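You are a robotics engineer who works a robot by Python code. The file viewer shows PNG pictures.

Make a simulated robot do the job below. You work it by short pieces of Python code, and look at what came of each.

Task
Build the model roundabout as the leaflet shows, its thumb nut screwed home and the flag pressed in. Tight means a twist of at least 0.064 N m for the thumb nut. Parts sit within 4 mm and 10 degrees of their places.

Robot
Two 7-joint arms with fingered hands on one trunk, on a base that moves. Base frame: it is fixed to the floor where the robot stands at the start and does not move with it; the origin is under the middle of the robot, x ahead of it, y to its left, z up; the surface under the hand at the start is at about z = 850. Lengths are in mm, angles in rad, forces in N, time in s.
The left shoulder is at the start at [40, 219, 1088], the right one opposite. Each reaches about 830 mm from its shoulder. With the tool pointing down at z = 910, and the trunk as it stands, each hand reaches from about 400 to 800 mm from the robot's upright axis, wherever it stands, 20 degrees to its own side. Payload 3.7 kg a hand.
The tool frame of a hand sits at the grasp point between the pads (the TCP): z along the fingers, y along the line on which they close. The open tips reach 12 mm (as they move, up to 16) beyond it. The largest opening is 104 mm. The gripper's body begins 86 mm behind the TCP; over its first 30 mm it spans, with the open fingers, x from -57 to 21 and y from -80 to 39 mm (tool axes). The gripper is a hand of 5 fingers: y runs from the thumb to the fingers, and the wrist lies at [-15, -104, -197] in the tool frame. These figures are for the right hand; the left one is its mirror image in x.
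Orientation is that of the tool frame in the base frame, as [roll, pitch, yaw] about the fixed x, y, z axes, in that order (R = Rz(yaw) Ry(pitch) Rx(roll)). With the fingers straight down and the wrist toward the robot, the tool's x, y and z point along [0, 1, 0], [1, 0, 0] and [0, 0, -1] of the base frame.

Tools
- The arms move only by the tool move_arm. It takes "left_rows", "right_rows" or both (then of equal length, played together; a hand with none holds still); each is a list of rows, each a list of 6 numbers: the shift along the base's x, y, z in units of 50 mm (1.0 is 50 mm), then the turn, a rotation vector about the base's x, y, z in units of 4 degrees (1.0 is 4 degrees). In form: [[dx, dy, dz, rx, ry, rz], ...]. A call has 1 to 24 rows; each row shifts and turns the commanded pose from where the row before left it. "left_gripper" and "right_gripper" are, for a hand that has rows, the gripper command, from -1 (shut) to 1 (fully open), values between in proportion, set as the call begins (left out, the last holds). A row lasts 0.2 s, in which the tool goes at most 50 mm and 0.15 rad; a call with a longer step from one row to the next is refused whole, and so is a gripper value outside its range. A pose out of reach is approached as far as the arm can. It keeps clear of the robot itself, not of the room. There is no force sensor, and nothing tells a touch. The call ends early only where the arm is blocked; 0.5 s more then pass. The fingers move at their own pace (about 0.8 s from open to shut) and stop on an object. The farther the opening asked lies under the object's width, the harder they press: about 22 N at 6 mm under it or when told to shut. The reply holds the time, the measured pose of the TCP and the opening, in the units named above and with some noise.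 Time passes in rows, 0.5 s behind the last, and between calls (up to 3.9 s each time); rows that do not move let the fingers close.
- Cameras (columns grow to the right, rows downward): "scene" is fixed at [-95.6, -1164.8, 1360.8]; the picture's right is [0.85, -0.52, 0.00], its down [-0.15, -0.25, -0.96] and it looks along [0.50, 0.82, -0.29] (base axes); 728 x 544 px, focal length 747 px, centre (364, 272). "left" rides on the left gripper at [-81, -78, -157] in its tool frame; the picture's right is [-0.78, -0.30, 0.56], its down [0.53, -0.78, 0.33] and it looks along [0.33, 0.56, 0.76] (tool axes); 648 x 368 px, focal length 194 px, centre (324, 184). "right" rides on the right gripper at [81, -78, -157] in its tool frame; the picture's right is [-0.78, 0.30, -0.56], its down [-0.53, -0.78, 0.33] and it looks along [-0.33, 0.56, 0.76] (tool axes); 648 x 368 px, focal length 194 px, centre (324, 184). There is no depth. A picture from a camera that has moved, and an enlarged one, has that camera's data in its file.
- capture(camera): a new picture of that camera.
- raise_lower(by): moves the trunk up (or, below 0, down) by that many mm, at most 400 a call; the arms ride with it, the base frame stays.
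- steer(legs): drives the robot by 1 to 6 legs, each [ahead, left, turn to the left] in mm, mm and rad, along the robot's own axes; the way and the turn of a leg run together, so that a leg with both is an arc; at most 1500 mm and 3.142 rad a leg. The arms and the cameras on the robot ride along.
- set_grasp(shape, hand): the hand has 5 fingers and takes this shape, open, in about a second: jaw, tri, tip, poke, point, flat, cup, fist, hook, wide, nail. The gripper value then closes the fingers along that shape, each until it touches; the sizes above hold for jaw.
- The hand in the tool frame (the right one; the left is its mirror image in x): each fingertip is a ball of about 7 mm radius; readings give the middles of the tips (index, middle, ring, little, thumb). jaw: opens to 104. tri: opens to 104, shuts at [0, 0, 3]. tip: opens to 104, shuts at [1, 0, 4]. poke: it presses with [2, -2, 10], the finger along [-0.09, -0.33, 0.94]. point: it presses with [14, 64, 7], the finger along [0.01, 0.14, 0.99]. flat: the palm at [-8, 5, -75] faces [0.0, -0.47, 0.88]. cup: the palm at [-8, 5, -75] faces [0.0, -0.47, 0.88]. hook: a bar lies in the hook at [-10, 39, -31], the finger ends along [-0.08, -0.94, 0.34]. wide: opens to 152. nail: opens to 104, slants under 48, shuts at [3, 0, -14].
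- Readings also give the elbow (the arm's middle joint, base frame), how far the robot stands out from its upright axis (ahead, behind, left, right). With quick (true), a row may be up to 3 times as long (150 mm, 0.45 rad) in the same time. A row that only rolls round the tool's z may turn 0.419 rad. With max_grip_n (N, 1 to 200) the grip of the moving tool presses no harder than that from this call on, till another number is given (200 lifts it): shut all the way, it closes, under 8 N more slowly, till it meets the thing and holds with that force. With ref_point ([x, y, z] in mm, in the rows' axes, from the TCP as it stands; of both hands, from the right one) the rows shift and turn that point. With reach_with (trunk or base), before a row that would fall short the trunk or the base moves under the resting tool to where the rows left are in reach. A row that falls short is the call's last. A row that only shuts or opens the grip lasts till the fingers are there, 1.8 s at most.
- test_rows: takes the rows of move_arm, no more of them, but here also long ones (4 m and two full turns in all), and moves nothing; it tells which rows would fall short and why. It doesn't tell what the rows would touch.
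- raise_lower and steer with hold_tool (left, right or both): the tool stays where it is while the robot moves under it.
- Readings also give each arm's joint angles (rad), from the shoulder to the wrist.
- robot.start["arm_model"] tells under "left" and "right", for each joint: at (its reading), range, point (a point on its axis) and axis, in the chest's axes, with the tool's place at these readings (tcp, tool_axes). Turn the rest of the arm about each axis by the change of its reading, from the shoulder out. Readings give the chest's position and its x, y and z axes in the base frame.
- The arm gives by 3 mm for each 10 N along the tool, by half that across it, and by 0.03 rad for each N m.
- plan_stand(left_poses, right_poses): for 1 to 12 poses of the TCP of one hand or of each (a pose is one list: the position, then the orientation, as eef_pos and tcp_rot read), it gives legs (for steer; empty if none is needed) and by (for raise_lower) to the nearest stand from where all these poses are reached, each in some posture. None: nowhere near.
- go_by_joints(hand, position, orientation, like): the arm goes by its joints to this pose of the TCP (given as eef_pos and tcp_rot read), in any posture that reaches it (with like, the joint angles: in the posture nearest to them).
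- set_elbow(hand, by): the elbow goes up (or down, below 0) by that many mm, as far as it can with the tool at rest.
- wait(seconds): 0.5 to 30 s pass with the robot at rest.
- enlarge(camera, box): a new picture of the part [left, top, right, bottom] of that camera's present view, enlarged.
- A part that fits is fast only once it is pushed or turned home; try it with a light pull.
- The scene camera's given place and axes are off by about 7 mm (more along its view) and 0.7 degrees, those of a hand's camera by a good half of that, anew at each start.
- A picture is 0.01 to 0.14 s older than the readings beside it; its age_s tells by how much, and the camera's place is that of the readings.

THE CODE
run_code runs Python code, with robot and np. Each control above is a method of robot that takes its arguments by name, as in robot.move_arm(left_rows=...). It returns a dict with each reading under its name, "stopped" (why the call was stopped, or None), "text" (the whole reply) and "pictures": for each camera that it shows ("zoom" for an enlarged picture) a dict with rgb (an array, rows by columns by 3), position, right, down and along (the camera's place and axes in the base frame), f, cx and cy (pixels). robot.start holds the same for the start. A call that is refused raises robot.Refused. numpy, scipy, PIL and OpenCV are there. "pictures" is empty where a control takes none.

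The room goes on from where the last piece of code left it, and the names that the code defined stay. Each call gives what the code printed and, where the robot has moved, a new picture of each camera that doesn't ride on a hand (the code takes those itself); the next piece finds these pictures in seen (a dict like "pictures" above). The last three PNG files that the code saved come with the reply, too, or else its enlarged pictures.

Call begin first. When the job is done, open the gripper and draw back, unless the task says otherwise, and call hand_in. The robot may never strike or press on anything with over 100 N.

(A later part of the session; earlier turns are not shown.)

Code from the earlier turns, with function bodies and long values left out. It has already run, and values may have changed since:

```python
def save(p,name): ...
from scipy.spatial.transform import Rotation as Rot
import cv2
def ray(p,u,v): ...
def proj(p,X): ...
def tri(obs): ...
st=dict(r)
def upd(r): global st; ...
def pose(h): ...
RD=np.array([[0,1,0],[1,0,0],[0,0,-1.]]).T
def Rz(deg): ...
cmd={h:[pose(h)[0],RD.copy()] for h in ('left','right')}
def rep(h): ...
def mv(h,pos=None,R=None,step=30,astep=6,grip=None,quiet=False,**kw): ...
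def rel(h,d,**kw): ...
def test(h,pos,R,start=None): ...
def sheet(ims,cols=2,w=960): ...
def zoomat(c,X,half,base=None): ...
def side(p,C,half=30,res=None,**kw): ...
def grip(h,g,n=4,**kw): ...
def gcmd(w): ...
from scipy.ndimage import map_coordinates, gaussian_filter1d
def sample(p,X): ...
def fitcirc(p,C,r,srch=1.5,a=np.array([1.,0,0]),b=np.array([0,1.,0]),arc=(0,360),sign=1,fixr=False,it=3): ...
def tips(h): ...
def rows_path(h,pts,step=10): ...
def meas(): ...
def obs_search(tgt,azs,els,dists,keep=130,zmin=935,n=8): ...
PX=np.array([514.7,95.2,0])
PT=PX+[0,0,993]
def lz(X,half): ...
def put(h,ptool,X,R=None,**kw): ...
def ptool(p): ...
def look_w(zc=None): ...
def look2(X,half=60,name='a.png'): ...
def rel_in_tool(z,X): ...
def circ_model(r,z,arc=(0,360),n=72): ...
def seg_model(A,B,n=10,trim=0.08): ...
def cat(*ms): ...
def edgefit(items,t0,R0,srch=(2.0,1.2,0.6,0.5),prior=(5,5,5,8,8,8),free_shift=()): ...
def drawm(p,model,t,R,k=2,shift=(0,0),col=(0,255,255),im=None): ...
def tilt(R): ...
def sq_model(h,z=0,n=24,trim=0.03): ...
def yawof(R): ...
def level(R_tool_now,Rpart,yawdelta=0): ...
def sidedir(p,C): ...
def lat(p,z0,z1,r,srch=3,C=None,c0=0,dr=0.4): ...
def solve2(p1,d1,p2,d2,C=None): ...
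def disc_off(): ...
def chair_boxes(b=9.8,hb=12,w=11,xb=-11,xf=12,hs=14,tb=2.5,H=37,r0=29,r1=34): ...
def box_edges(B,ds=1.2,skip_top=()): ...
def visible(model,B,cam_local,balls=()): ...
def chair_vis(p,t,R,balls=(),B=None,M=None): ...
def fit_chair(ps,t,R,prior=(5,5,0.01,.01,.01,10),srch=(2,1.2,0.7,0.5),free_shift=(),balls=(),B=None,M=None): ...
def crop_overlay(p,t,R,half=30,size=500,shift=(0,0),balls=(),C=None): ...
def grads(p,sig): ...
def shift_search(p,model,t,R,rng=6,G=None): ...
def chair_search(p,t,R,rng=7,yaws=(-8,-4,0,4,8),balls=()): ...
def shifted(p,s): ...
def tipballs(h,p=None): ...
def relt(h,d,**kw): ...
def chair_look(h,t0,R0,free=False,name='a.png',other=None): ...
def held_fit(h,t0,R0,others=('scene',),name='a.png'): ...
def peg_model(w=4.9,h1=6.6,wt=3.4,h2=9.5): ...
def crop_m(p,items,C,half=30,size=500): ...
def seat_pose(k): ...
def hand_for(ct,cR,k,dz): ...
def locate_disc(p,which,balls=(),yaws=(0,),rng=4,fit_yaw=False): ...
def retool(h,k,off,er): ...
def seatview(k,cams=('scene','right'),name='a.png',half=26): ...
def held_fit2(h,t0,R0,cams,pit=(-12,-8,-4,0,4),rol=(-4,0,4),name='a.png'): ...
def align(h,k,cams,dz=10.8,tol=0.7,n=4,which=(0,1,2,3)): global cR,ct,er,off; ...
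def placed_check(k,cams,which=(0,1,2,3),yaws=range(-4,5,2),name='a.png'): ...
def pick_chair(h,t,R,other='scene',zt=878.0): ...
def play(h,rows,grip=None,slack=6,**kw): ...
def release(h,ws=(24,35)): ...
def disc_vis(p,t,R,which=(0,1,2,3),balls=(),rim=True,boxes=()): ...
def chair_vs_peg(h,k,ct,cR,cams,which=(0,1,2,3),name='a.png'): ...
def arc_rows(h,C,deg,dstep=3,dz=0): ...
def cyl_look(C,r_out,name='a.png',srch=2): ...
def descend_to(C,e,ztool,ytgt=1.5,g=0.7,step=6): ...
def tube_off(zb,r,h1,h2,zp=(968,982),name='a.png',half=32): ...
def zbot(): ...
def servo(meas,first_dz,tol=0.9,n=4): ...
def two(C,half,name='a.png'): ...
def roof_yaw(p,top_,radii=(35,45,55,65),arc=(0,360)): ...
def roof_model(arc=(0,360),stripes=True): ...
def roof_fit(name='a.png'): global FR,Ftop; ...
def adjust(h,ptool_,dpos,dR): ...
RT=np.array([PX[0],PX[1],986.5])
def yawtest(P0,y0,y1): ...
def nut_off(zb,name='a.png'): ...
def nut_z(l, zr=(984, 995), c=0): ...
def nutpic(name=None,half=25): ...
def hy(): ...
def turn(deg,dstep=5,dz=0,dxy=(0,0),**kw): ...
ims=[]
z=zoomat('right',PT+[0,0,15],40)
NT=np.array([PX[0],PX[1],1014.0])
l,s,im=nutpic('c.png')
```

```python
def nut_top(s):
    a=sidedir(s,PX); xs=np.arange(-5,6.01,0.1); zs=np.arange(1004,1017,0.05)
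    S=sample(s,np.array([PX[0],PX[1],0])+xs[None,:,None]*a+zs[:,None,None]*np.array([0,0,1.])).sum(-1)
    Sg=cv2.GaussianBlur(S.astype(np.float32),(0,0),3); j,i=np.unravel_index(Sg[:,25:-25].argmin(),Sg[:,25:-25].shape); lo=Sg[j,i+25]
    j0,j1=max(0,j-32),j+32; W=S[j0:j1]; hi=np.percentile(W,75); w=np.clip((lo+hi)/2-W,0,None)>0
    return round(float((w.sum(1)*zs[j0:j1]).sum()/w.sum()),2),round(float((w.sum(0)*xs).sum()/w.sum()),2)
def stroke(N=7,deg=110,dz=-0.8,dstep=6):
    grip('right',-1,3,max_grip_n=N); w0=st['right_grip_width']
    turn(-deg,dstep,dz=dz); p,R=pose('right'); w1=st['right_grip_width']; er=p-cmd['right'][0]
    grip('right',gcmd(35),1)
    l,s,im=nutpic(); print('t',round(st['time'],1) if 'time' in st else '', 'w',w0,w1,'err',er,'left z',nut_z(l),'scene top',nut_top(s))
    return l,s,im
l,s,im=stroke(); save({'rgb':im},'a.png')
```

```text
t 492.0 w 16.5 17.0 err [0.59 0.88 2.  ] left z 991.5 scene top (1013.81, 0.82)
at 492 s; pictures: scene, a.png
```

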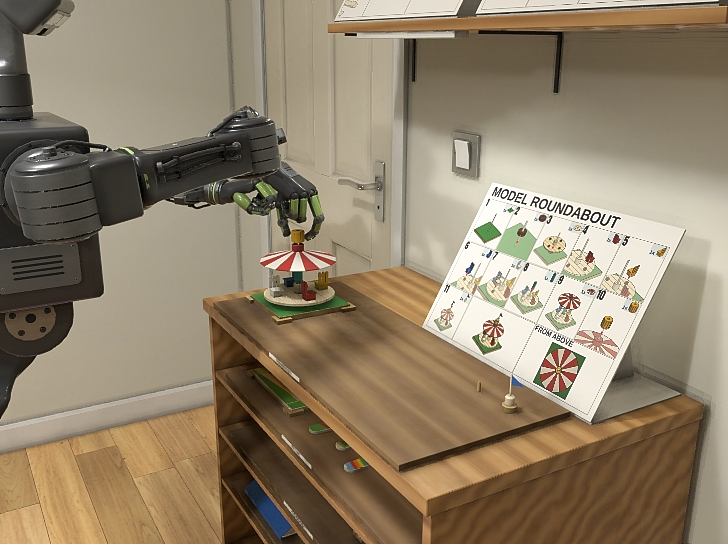

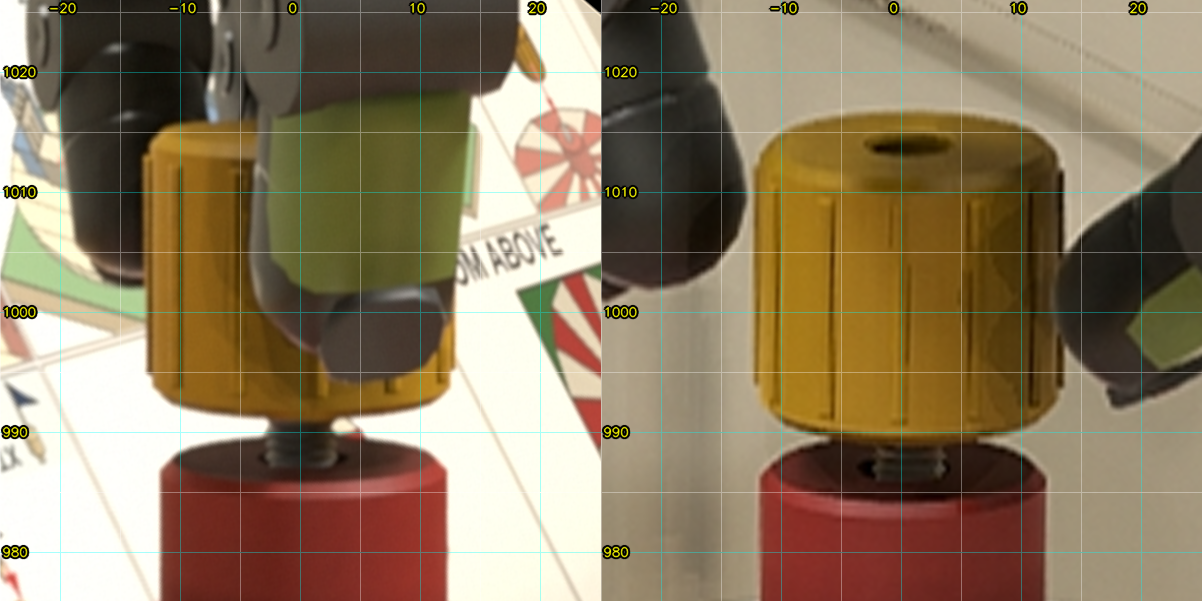

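```python
def rib_phase(s,ztop,c=0.6):
    # azimuth (mod 30) of the ribs as seen by the scene camera
    d=s['position']-np.array([PX[0],PX[1],0]); az=np.degrees(np.arctan2(d[1],d[0])); a=sidedir(s,PX)
    th=az+np.arange(-50,25,0.5); zs=np.linspace(ztop-18,ztop-5,14); t=np.radians(th)
    X=np.array([PX[0],PX[1],0])+c*a+np.stack([12.7*np.cos(t),12.7*np.sin(t),0*t],-1)[None]+zs[:,None,None]*np.array([0,0,1.])
    S=sample(s,X).sum(-1); g=np.abs(gaussian_filter1d(S,1.5,axis=1,order=2)).mean(0); g=g[8:-8]; t=t[8:-8]; g=g-g.mean()
    v=np.sum(g[:120]*np.exp(12j*t[:120])); return round(np.degrees(np.angle(v))/12%30,1)
def roofy():
    s=zoomat('scene',RT-[0,0,35],90); return round(roof_yaw(s,RT,arc=(180,330))[0],1),s
print(rib_phase(s,1013.8),roofy()[0])
ztop=1013.8
for i in range(9):
    turn(110,8,dz=0.4)
    l,s,im=stroke(); zt,c=nut_top(s); print('   ribs',rib_phase(s,zt,c),'cmd z',round(cmd['right'][0][2],1))
    if not (0.15<ztop-zt<0.7): print('unexpected'); ztop=zt; break
    ztop=zt
save({'rgb':im},'a.png'); y,s2=roofy(); print(y); save(s2,'b.png')
```

```text
3.7 -4.6
t 503.4 w 18.4 18.7 err [0.89 1.18 1.7 ] left z 991.2 scene top (1013.44, 0.85)
   ribs 18.1 cmd z 1008.4
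t 514.1 w 19.6 19.4 err [2.19 1.28 1.4 ] left z 990.9 scene top (1013.13, 0.86)
   ribs 28.3 cmd z 1008.0
t 524.8 w 19.0 20.2 err [-0.01  1.78  2.4 ] left z 990.65 scene top (1012.87, 1.13)
   ribs 20.1 cmd z 1007.6
t 535.3 w 18.2 19.3 err [0.89 3.08 3.  ] left z 990.3 scene top (1012.52, 0.7)
   ribs 28.2 cmd z 1007.2
t 546.0 w 18.0 19.4 err [0.39 0.38 3.8 ] left z 989.75 scene top (1012.3, 1.05)
   ribs 14.1 cmd z 1006.8
t 556.5 w 18.3 19.7 err [1.19 1.98 4.  ] left z 989.1 scene top (1011.91, 0.7)
   ribs 28.1 cmd z 1006.4
t 568.1 w 18.6 17.2 err [0.79 2.08 4.7 ] left z 988.7 scene top (1011.59, 0.59)
   ribs 15.6 cmd z 1006.0
t 578.5 w 18.2 19.6 err [0.69 1.68 3.4 ] left z 988.4 scene top (1011.41, 1.04)
   ribs 25.4 cmd z 1005.6
t 589.8 w 18.1 19.4 err [0.09 1.08 4.3 ] left z 988.1 scene top (1011.06, 0.9)
   ribs 5.5 cmd z 1005.2
-4.3
at 590 s; pictures: scene, a.png, b.png
```

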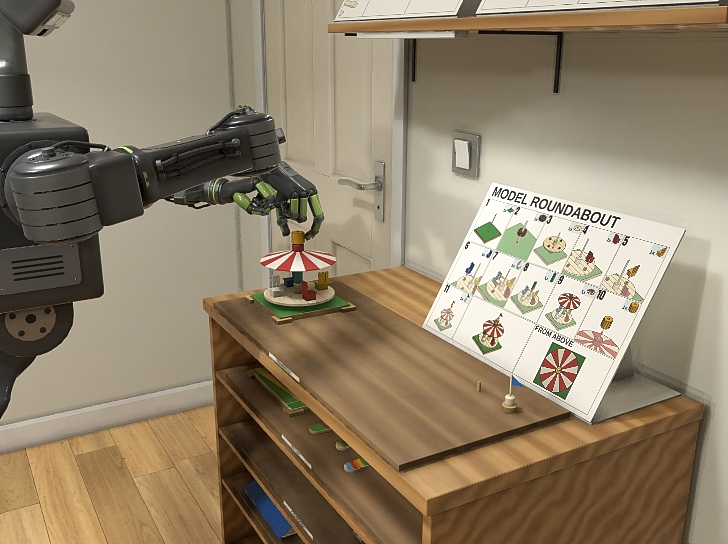

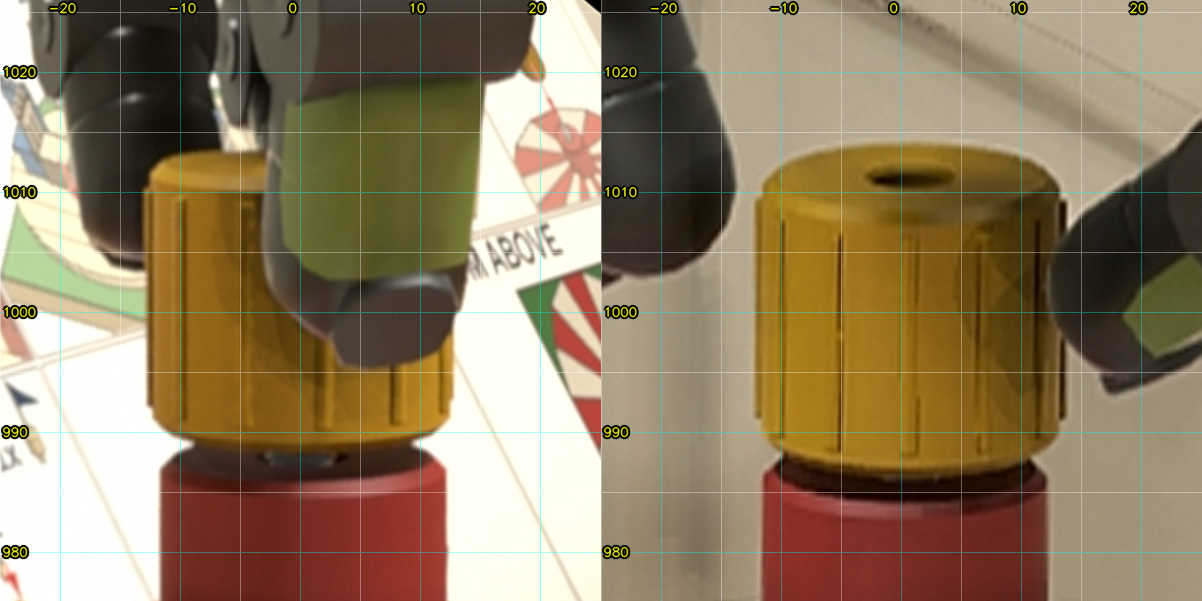

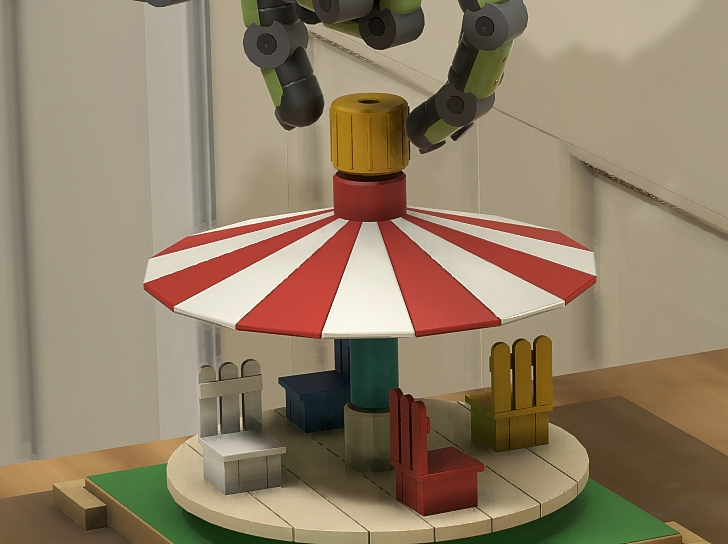

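```python
def resync_z():
    zs=[]; 
    p,R=pose('right'); cmd['right'][0][2]=p[2]-0.7
def prep(ztop,ztool=-4.0):
    # swing back to +55 and centre on the nut
    resync_z(); turn(55-hy(),8,dz=(ztop+ztool-0.3)-pose('right')[0][2])
    z=zoomat('right',[PX[0],PX[1],ztop],35); C2,r,inl=fitcirc(z,[PX[0],PX[1],ztop],3.55,2.5,fixr=True); e=rel_in_tool(z,C2); print('   nut in tool',e,round(inl,2),'elbow',st['right_elbow'])
    return e
ztop=1011.06
for i in range(5):
    e=prep(ztop)
    if np.linalg.norm(e[:2])>1.6:
        d=cmd['right'][1]@np.array([e[0],e[1],0])*0.5; rel('right',[d[0],d[1],0],quiet=True)
    l,s,im=stroke(dz=-0.35); zt,c=nut_top(s); y,s2=roofy(); print('   ribs',rib_phase(s,zt,c),'roof',y)
    if not (0.15<ztop-zt<0.7) or abs(y+4.4)>1.5: print('unexpected'); ztop=zt; break
    ztop=zt
save({'rgb':im},'a.png'); save(s2,'b.png')
```

```text
   nut in tool [ 0.91  0.87 -4.31] 0.61 elbow [353.6, -273.7, 1191.4]
t 600.3 w 18.5 19.1 err [0.19 1.18 1.39] left z 988.05 scene top (1010.8, 1.39)
   ribs 18.0 roof -3.7
   nut in tool [ 0.06  0.17 -4.85] 0.63 elbow [353.2, -271.7, 1195.2]
t 610.9 w 17.8 17.1 err [0.49 1.08 1.75] left z 986.8 scene top (1010.44, 0.58)
   ribs 0.4 roof -4.6
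   nut in tool [ 1.64 -0.4  -3.47] 0.56 elbow [350.0, -270.7, 1196.7]
t 622.1 w 19.5 18.3 err [0.08 0.77 0.81] left z 987.3 scene top (1010.14, 0.64)
   ribs 4.7 roof -4.6
   nut in tool [ 0.46  0.34 -3.41] 0.58 elbow [353.9, -271.3, 1193.7]
t 632.7 w 17.8 18.1 err [1.78 1.57 0.31] left z 987.25 scene top (1010.14, 0.7)
   ribs 27.6 roof -4.6
unexpected
at 633 s; pictures: scene, a.png, b.png
```

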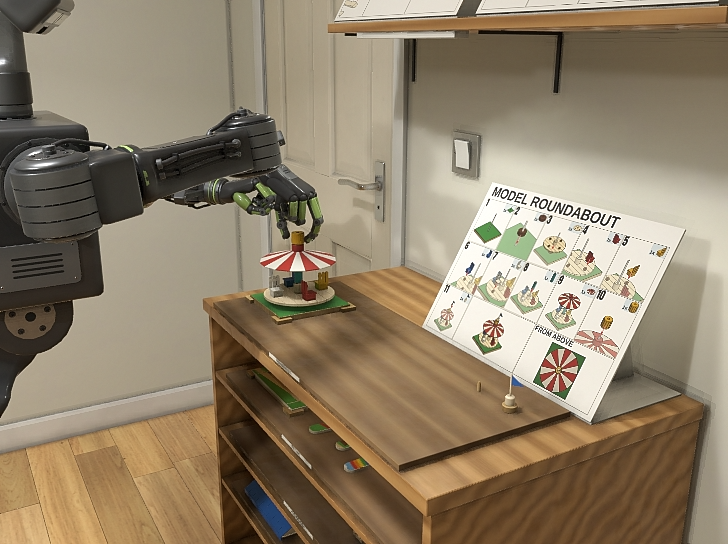

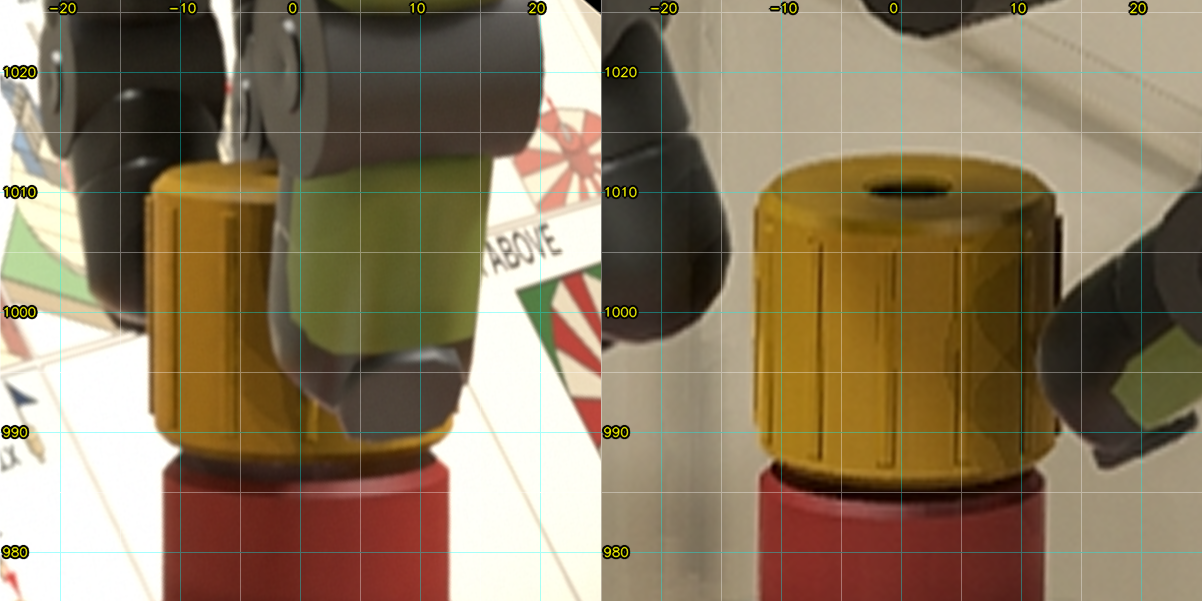

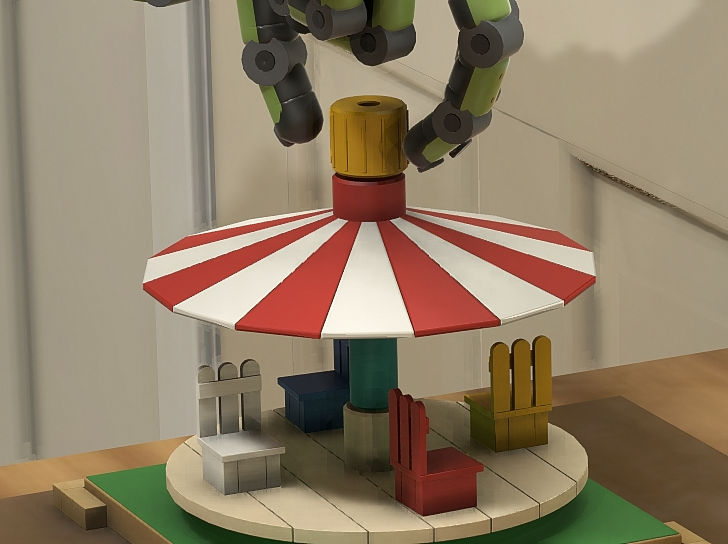

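```python
def ribs_now():
    s=zoomat('scene',PT+[0,0,6],30); zt,c=nut_top(s); return s,zt,c,rib_phase(s,1010.1,c)
def tight(N,y0=-5,steps=(12,12,12,14),dstep=4):
    turn(y0-hy(),8); z=zoomat('right',[PX[0],PX[1],1010.1],35); C2,r,inl=fitcirc(z,[PX[0],PX[1],1010.1],3.55,2.5,fixr=True); print('in tool',rel_in_tool(z,C2))
    s,zt,c,ph=ribs_now(); print('open',zt,c,ph); ims=[side(s,PT+[0,0,8],20,res=0.08)]
    grip('right',-1,3,max_grip_n=N); s,zt,c,ph=ribs_now(); print('shut',zt,c,ph,st['right_grip_width'],st['right_fingertips']); ims.append(side(s,PT+[0,0,8],20,res=0.08))
    for d in steps:
        turn(-d,dstep); s,zt,c,ph=ribs_now(); p,R=pose('right'); print(round(hy()),zt,c,ph,'w',st['right_grip_width'],'roterr',Rot.from_matrix(R@cmd['right'][1].T).as_rotvec(degrees=True),[st['right_fingertips'][i] for i in (0,1,4)]); ims.append(side(s,PT+[0,0,8],20,res=0.08))
    grip('right',gcmd(35),1); s,zt,c,ph=ribs_now(); print('open',zt,c,ph); ims.append(side(s,PT+[0,0,8],20,res=0.08))
    save(sheet(ims,4,450),'a.png')
tight(12); print(roofy()[0])
```

```text
in tool [ 0.    0.21 -4.02]
open 1010.08 0.7 27.1
shut 1010.08 0.71 26.1 19.0 [[9.0, 14.3, 4.1], [-9.2, 16.6, 4.8], [-25.0, -7.0, -62.2], [-36.1, -7.6, -68.1], [0.1, -18.5, 3.1]]
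-17 1010.54 0.56 26.0 w 16.9 roterr [0.01 0.03 0.34] [[9.0, 14.3, 4.1], [-9.1, 15.2, 5.0], [-1.7, -17.2, 3.5]]
-29 1010.64 0.04 27.8 w 17.8 roterr [0.08 0.26 0.48] [[9.0, 14.7, 2.7], [-8.2, 14.9, 4.0], [-2.9, -17.2, 2.5]]
-41 1011.16 0.93 26.7 w 17.4 roterr [-0.16  0.34  0.27] [[9.2, 16.1, 3.2], [-8.8, 12.9, 3.1], [-0.6, -17.0, 1.5]]
-55 1008.9 2.57 2.0 w 16.9 roterr [-0.12  0.33  0.81] [[8.1, 17.3, 4.2], [-9.0, 10.8, 3.1], [-0.6, -15.1, 1.9]]
open 1010.41 1.0 28.6
-3.8
at 642 s; pictures: scene, a.png
```

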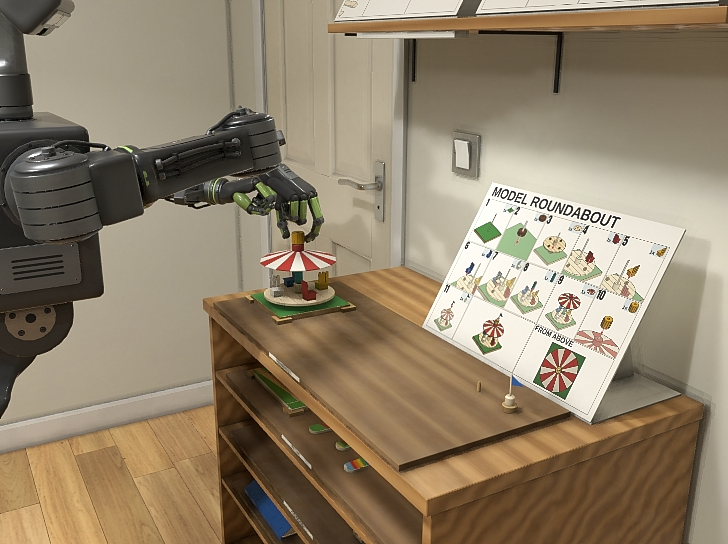

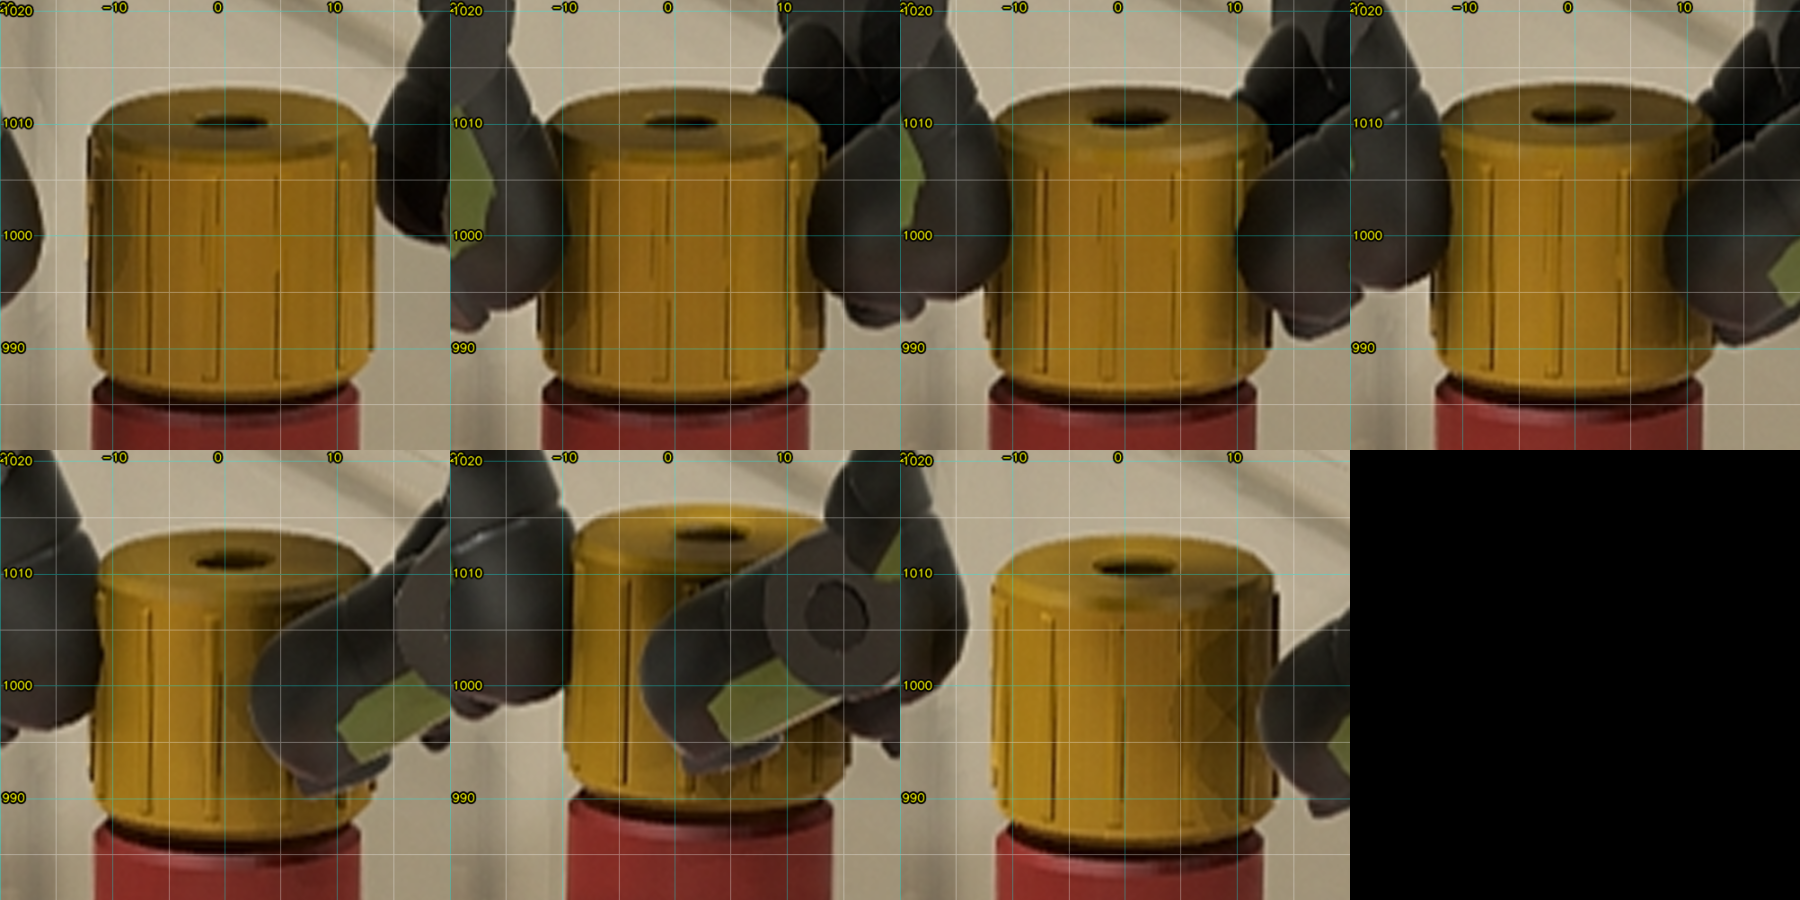

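```python
grip('right',gcmd(44),1)
rel('right',[0,0,55],step=10); turn(55,8)
s=zoomat('scene',[PX[0],PX[1],915],120); save(s,'a.png')
l=zoomat('left',[PX[0],PX[1],915],130); z=zoomat('right',[PX[0],PX[1],930],130)
save(sheet([l['rgb'],z['rgb']],1,1100),'b.png')
s=zoomat('scene',[PX[0]-40,PX[1]-40,875],60); s2=zoomat('scene',[PX[0]+50,PX[1]-60,875],60); save(sheet([s['rgb'],s2['rgb']],2,800),'c.png')
```

```text
right t 644.2 pos [ 514.9   95.9 1060.7] err [1.48 1.57 0.91] roterr [-0.04  0.32  0.69] w 42.9
at 646 s; pictures: scene, a.png, b.png, c.png
```

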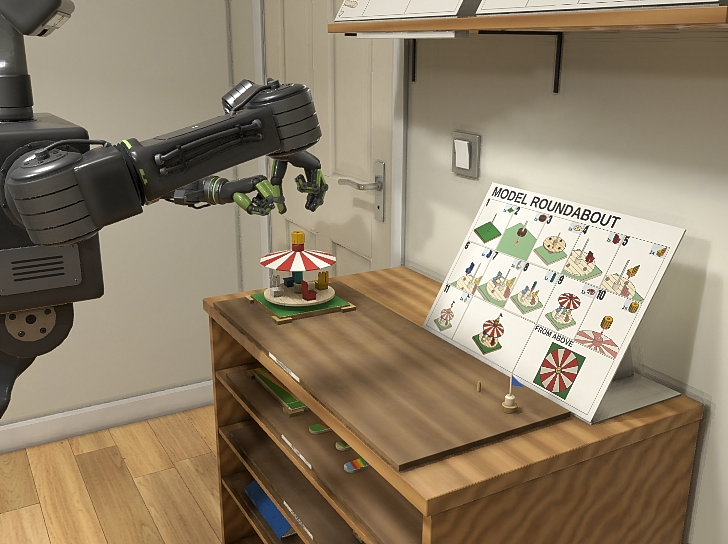

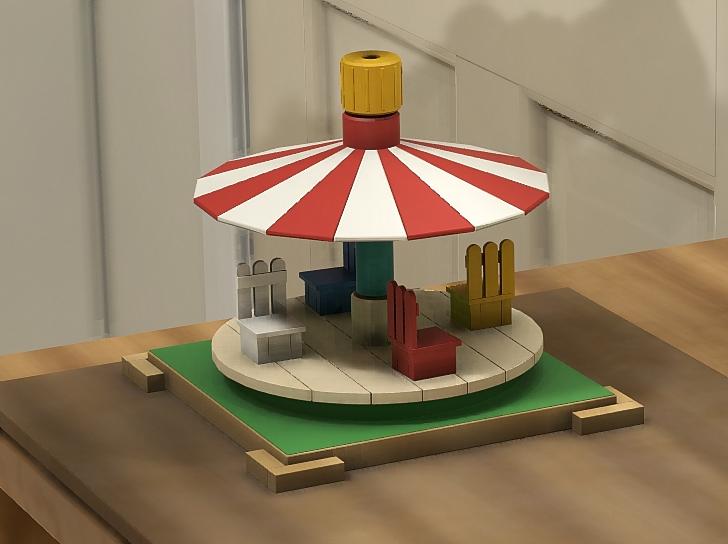

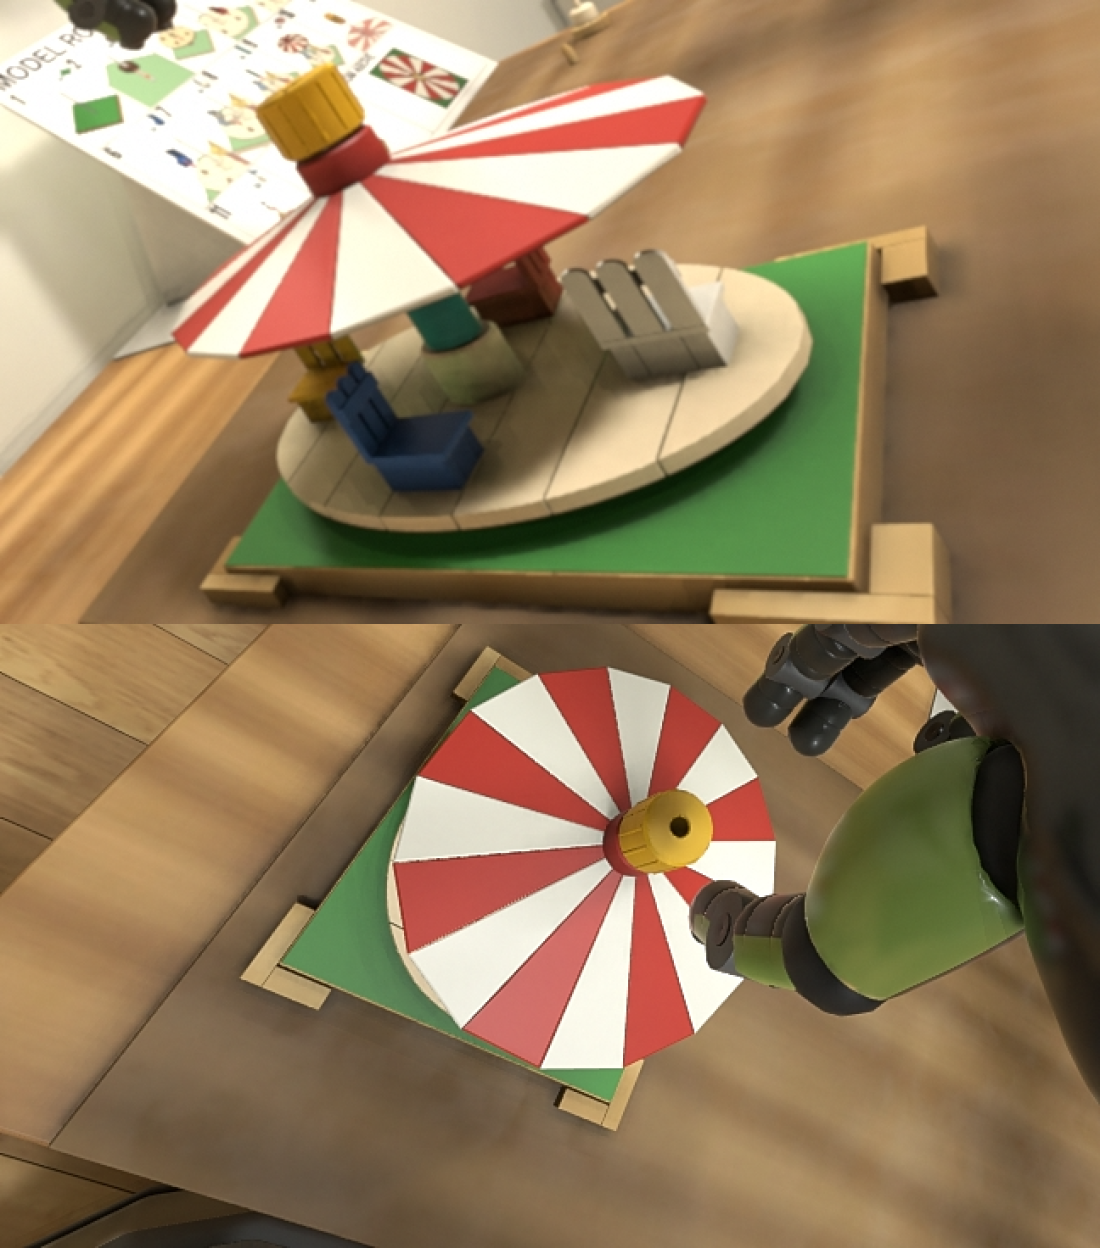

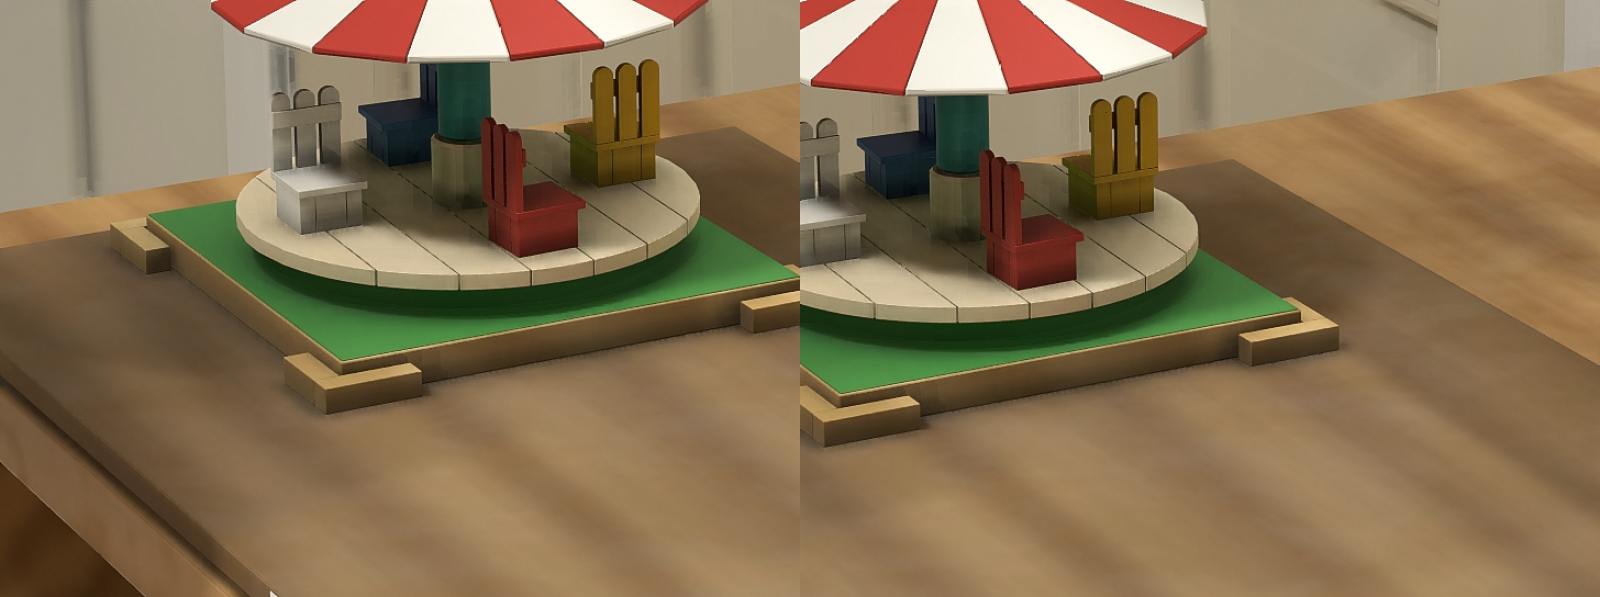

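```python
def avg_state(n=5):
    E=[];F=[];P=[]
    for i in range(n):
        upd(robot.wait(seconds=0.5)); p,R=pose('right'); E.append(Rot.from_matrix(R@cmd['right'][1].T).as_rotvec(degrees=True)); F.append([st['right_fingertips'][i] for i in (0,1,4)]); P.append(p-cmd['right'][0])
    return np.mean(E,0),np.mean(P,0),np.mean(F,0)
def show(tag,n=4):
    E,P,F=avg_state(n); s,zt,c,ph=ribs_now(); print(tag,'roterr',E,'poserr',P,'tips',F.round(1).tolist(),'nut',zt,c,ph); return side(s,PT+[0,0,8],20,res=0.08)
grip('right',gcmd(38),1)
rel('right',[0,0,-40],step=10,quiet=True)
z=zoomat('right',[PX[0],PX[1],1010.1],35); C2,r,inl=fitcirc(z,[PX[0],PX[1],1010.1],3.55,2.5,fixr=True); e=rel_in_tool(z,C2); print(e,inl)
descend_to(C2,e,-4,ytgt=0,g=0.6,step=4); turn(-4,2)
z=zoomat('right',[PX[0],PX[1],1010.1],35); C2,r,inl=fitcirc(z,[PX[0],PX[1],1010.1],3.55,2.5,fixr=True); e=rel_in_tool(z,C2); print(e,inl)
ims=[show('open')]
if np.linalg.norm(e[:2])<2:
    grip('right',-1,3,max_grip_n=18); rel('right',[0,0,-1.0],step=0.5,quiet=True); ims.append(show('shut'))
    for d in (7,7):
        turn(-d,3.5,dz=-0.3); ims.append(show('turned'))
    grip('right',gcmd(38),1); ims.append(show('open'))
save(sheet(ims,3,500),'a.png')
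```

```text
[ 1.23  0.7  10.19] 0.5333333333333333
right t 649.3 pos [ 514.9   95.6 1007.1] err [1.06 0.54 1.5 ] roterr [-0.11  0.15  0.13] w 38.4
[ 0.27  1.26 -2.13] 0.4666666666666667
open roterr [-0.16  0.16  0.34] poserr [1.46 0.09 1.6 ] tips [[8.2, 26.0, 4.0], [-8.5, 25.9, 4.1], [0.2, -26.2, 2.7]] nut 1010.39 1.25 26.6
shut roterr [-0.17  0.05  0.34] poserr [1.31 1.74 2.9 ] tips [[7.3, 15.3, 3.7], [-10.3, 13.5, 3.2], [-1.5, -16.3, 2.1]] nut 1010.67 0.24 25.7
turned roterr [-0.35  0.    0.64] poserr [0.86 1.51 2.9 ] tips [[9.1, 14.2, 3.6], [-10.3, 13.5, 3.2], [-0.7, -16.5, 1.9]] nut 1010.54 0.39 25.5
turned roterr [-0.1  -0.31  0.65] poserr [0.66 1.69 2.3 ] tips [[8.9, 14.0, 3.5], [-9.5, 14.3, 3.8], [0.3, -16.9, 2.1]] nut 1010.74 -0.11 28.0
open roterr [-0.06 -0.2   0.48] poserr [1.43 0.79 2.4 ] tips [[9.7, 26.1, 4.2], [-9.0, 25.7, 4.0], [0.1, -27.0, 2.8]] nut 1010.57 0.4 27.1
at 666 s; pictures: scene, a.png
```

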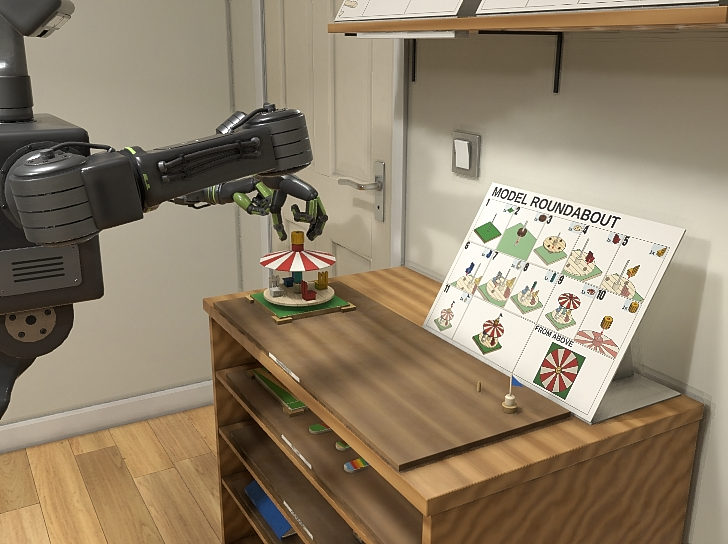

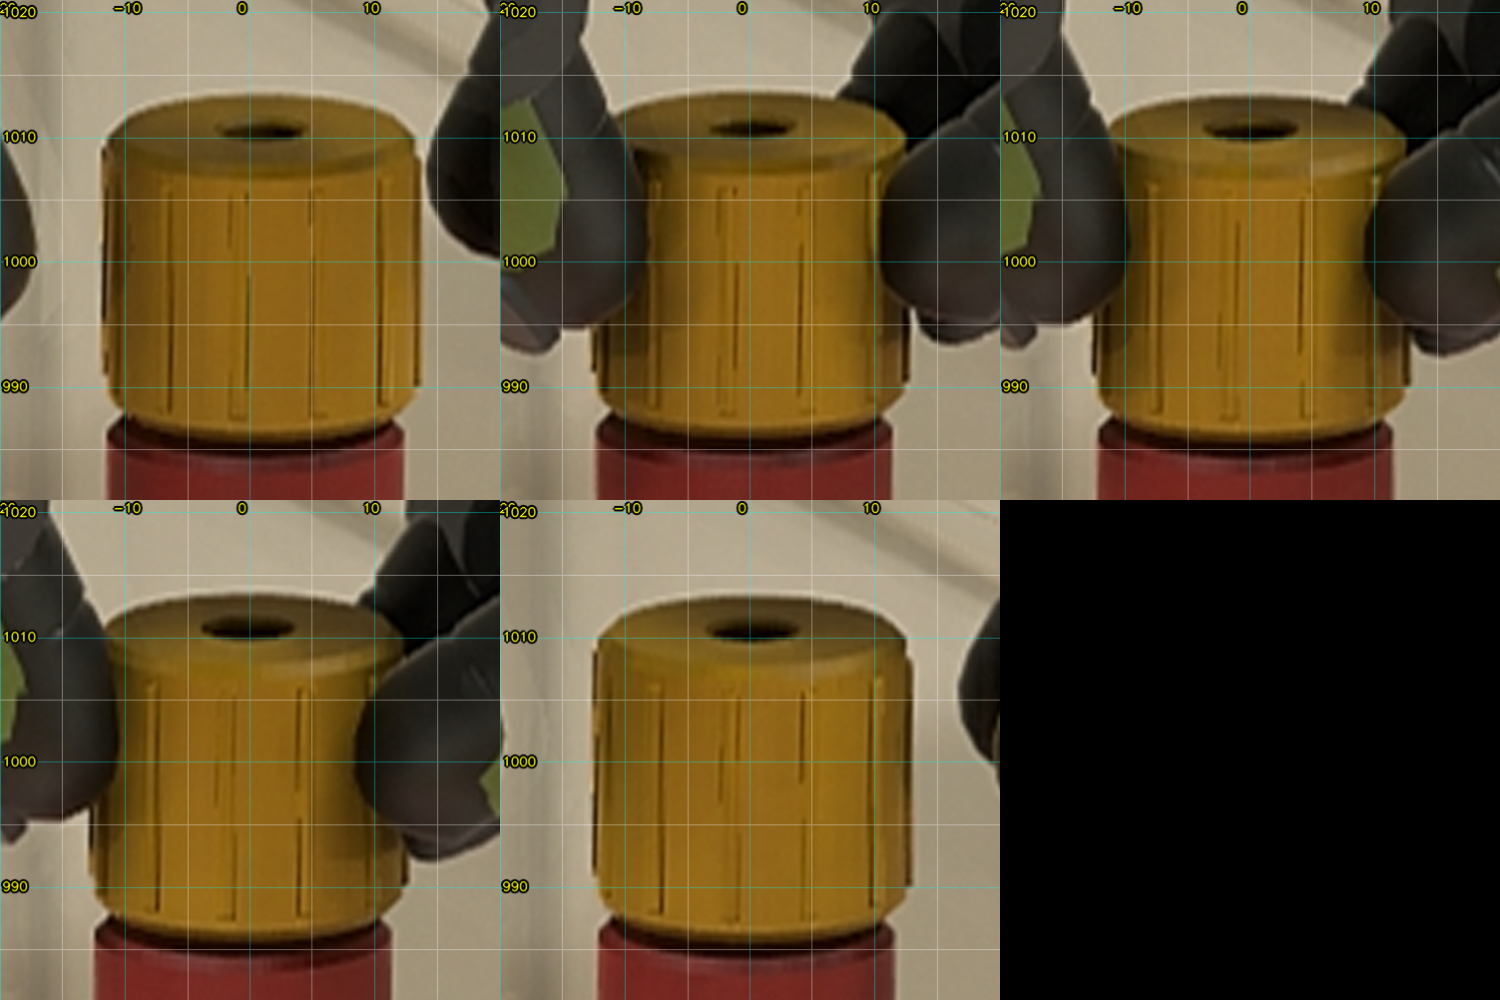

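```python
grip('right',gcmd(42),1,max_grip_n=6)
rel('right',[0,0,55],step=10)
FL=np.array([571.2,-461.1,882.])
for y in (0,-20,-40): print(y,test('right',[FL[0],FL[1],990],Rz(y)@RD)[:160])
mv('right',[FL[0]-10,FL[1],1060],Rz(-20)@RD,step=35)
mv('right',[FL[0],FL[1],985],step=20)
print(st['right_joint angles'],st['right_elbow'])
z=zoomat('right',FL+[0,0,8],45); s=zoomat('scene',FL+[0,0,8],38)
save(z,'a.png'); save({'rgb':side(s,FL+[0,0,8],36,res=0.08)},'b.png')
```

```text
right t 667.8 pos [ 513.8   96.5 1059.6] err [-0.04  1.44  0.6 ] roterr [-0.17 -0.16  0.48] w 41.8
0 every row is in reach
right fingertips at the last pose, as now bent (base frame): [[600.0, -450.0, 988.0], [600.0, -468.0, 988.0], [565.0, -485.0, 1048.0], [56
-20 every row is in reach
right fingertips at the last pose, as now bent (base frame): [[601.0, -461.0, 988.0], [595.0, -477.0, 988.0], [557.0, -481.0, 1048.0], [55
-40 every row is in reach
right fingertips at the last pose, as now bent (base frame): [[599.0, -470.0, 988.0], [588.0, -484.0, 988.0], [550.0, -474.0, 1048.0], [54
right t 671.6 pos [ 562.8 -461.2 1063.4] err [ 1.6 -0.1  3.4] roterr [-0.07 -0.01  0.76] w 41.8
right t 673.7 pos [ 574.8 -461.4  988.2] err [ 3.6 -0.3  3.2] roterr [-0.    0.16  0.36] w 41.8
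[1.614, 1.169, -1.614, 1.457, -1.974, 1.061, -2.398] [181.9, -502.7, 1190.1]
at 674 s; pictures: scene, a.png, b.png
```

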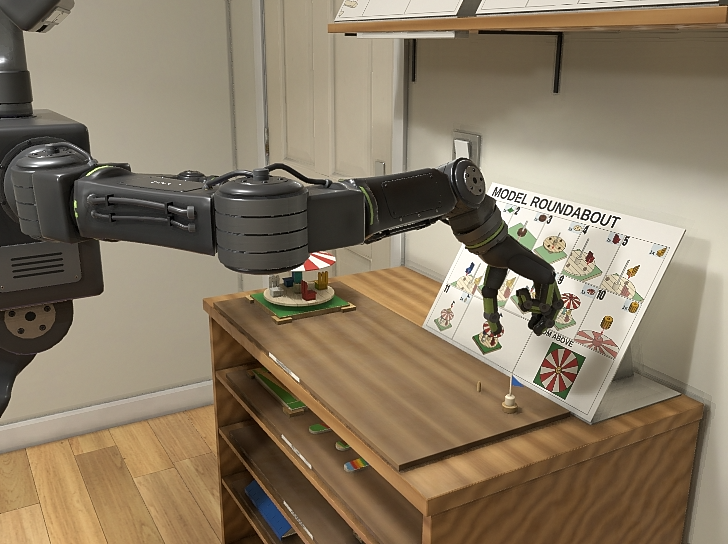

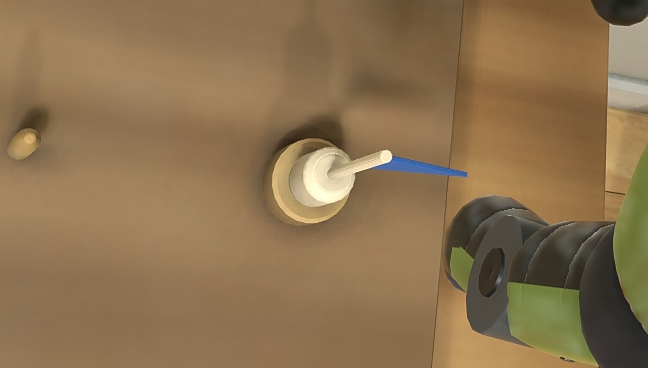

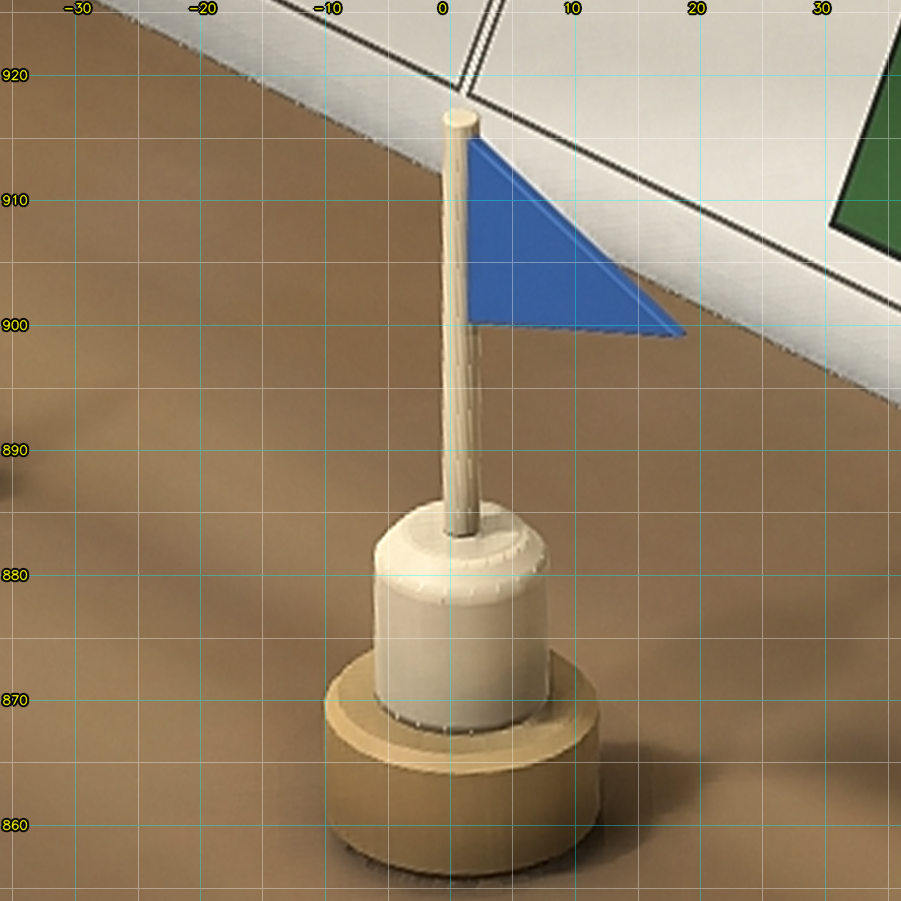

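```python
def side_pt(p,C,u,zz): return np.array([C[0],C[1],0.])+u*sidedir(p,C)+[0,0,zz]
ptop=tri([(z,(386,157)),(s,proj(s,side_pt(s,FL,0.8,916.6)))]) if False else None
def tri2(p1,u1,p2,u2):
    o1,d1=ray(p1,*u1); o2,d2=ray(p2,*u2); t=np.linalg.lstsq(np.c_[d1,-d2],o2-o1,rcond=None)[0]; a,b=o1+t[0]*d1,o2+t[1]*d2; return (a+b)/2,round(np.linalg.norm(a-b),2)
A,ea=tri2(z,(386,157),s,proj(s,side_pt(s,FL,0.8,916.6))); B,eb=tri2(z,(467,175),s,proj(s,side_pt(s,FL,18.8,899.2)))
print(A,ea,B,eb,np.degrees(np.arctan2(*(B-A)[[1,0]])),np.linalg.norm((B-A)[:2]))
p,R=pose('right'); cmd['right'][0]=p-[0.8,0.8,0.7]
grip('right',gcmd(34),1)
mv('right',[A[0]-0.8,A[1]-0.8,940],RD,step=12)
z=zoomat('right',FL+[0,0,8],45); s=zoomat('scene',FL+[0,0,30],60)
save(z,'a.png'); save(s,'b.png')
```

```text
[ 571.6  -461.81  916.7 ] 0.05 [ 571.21 -487.72  908.16] 0.27 -90.85027028814946 25.914856957547666
right t 676.0 pos [ 568.8 -461.   939.3] err [-2.    1.61 -0.7 ] roterr [-0.11 -0.03  0.53] w 35.0
at 676 s; pictures: scene, a.png, b.png
```

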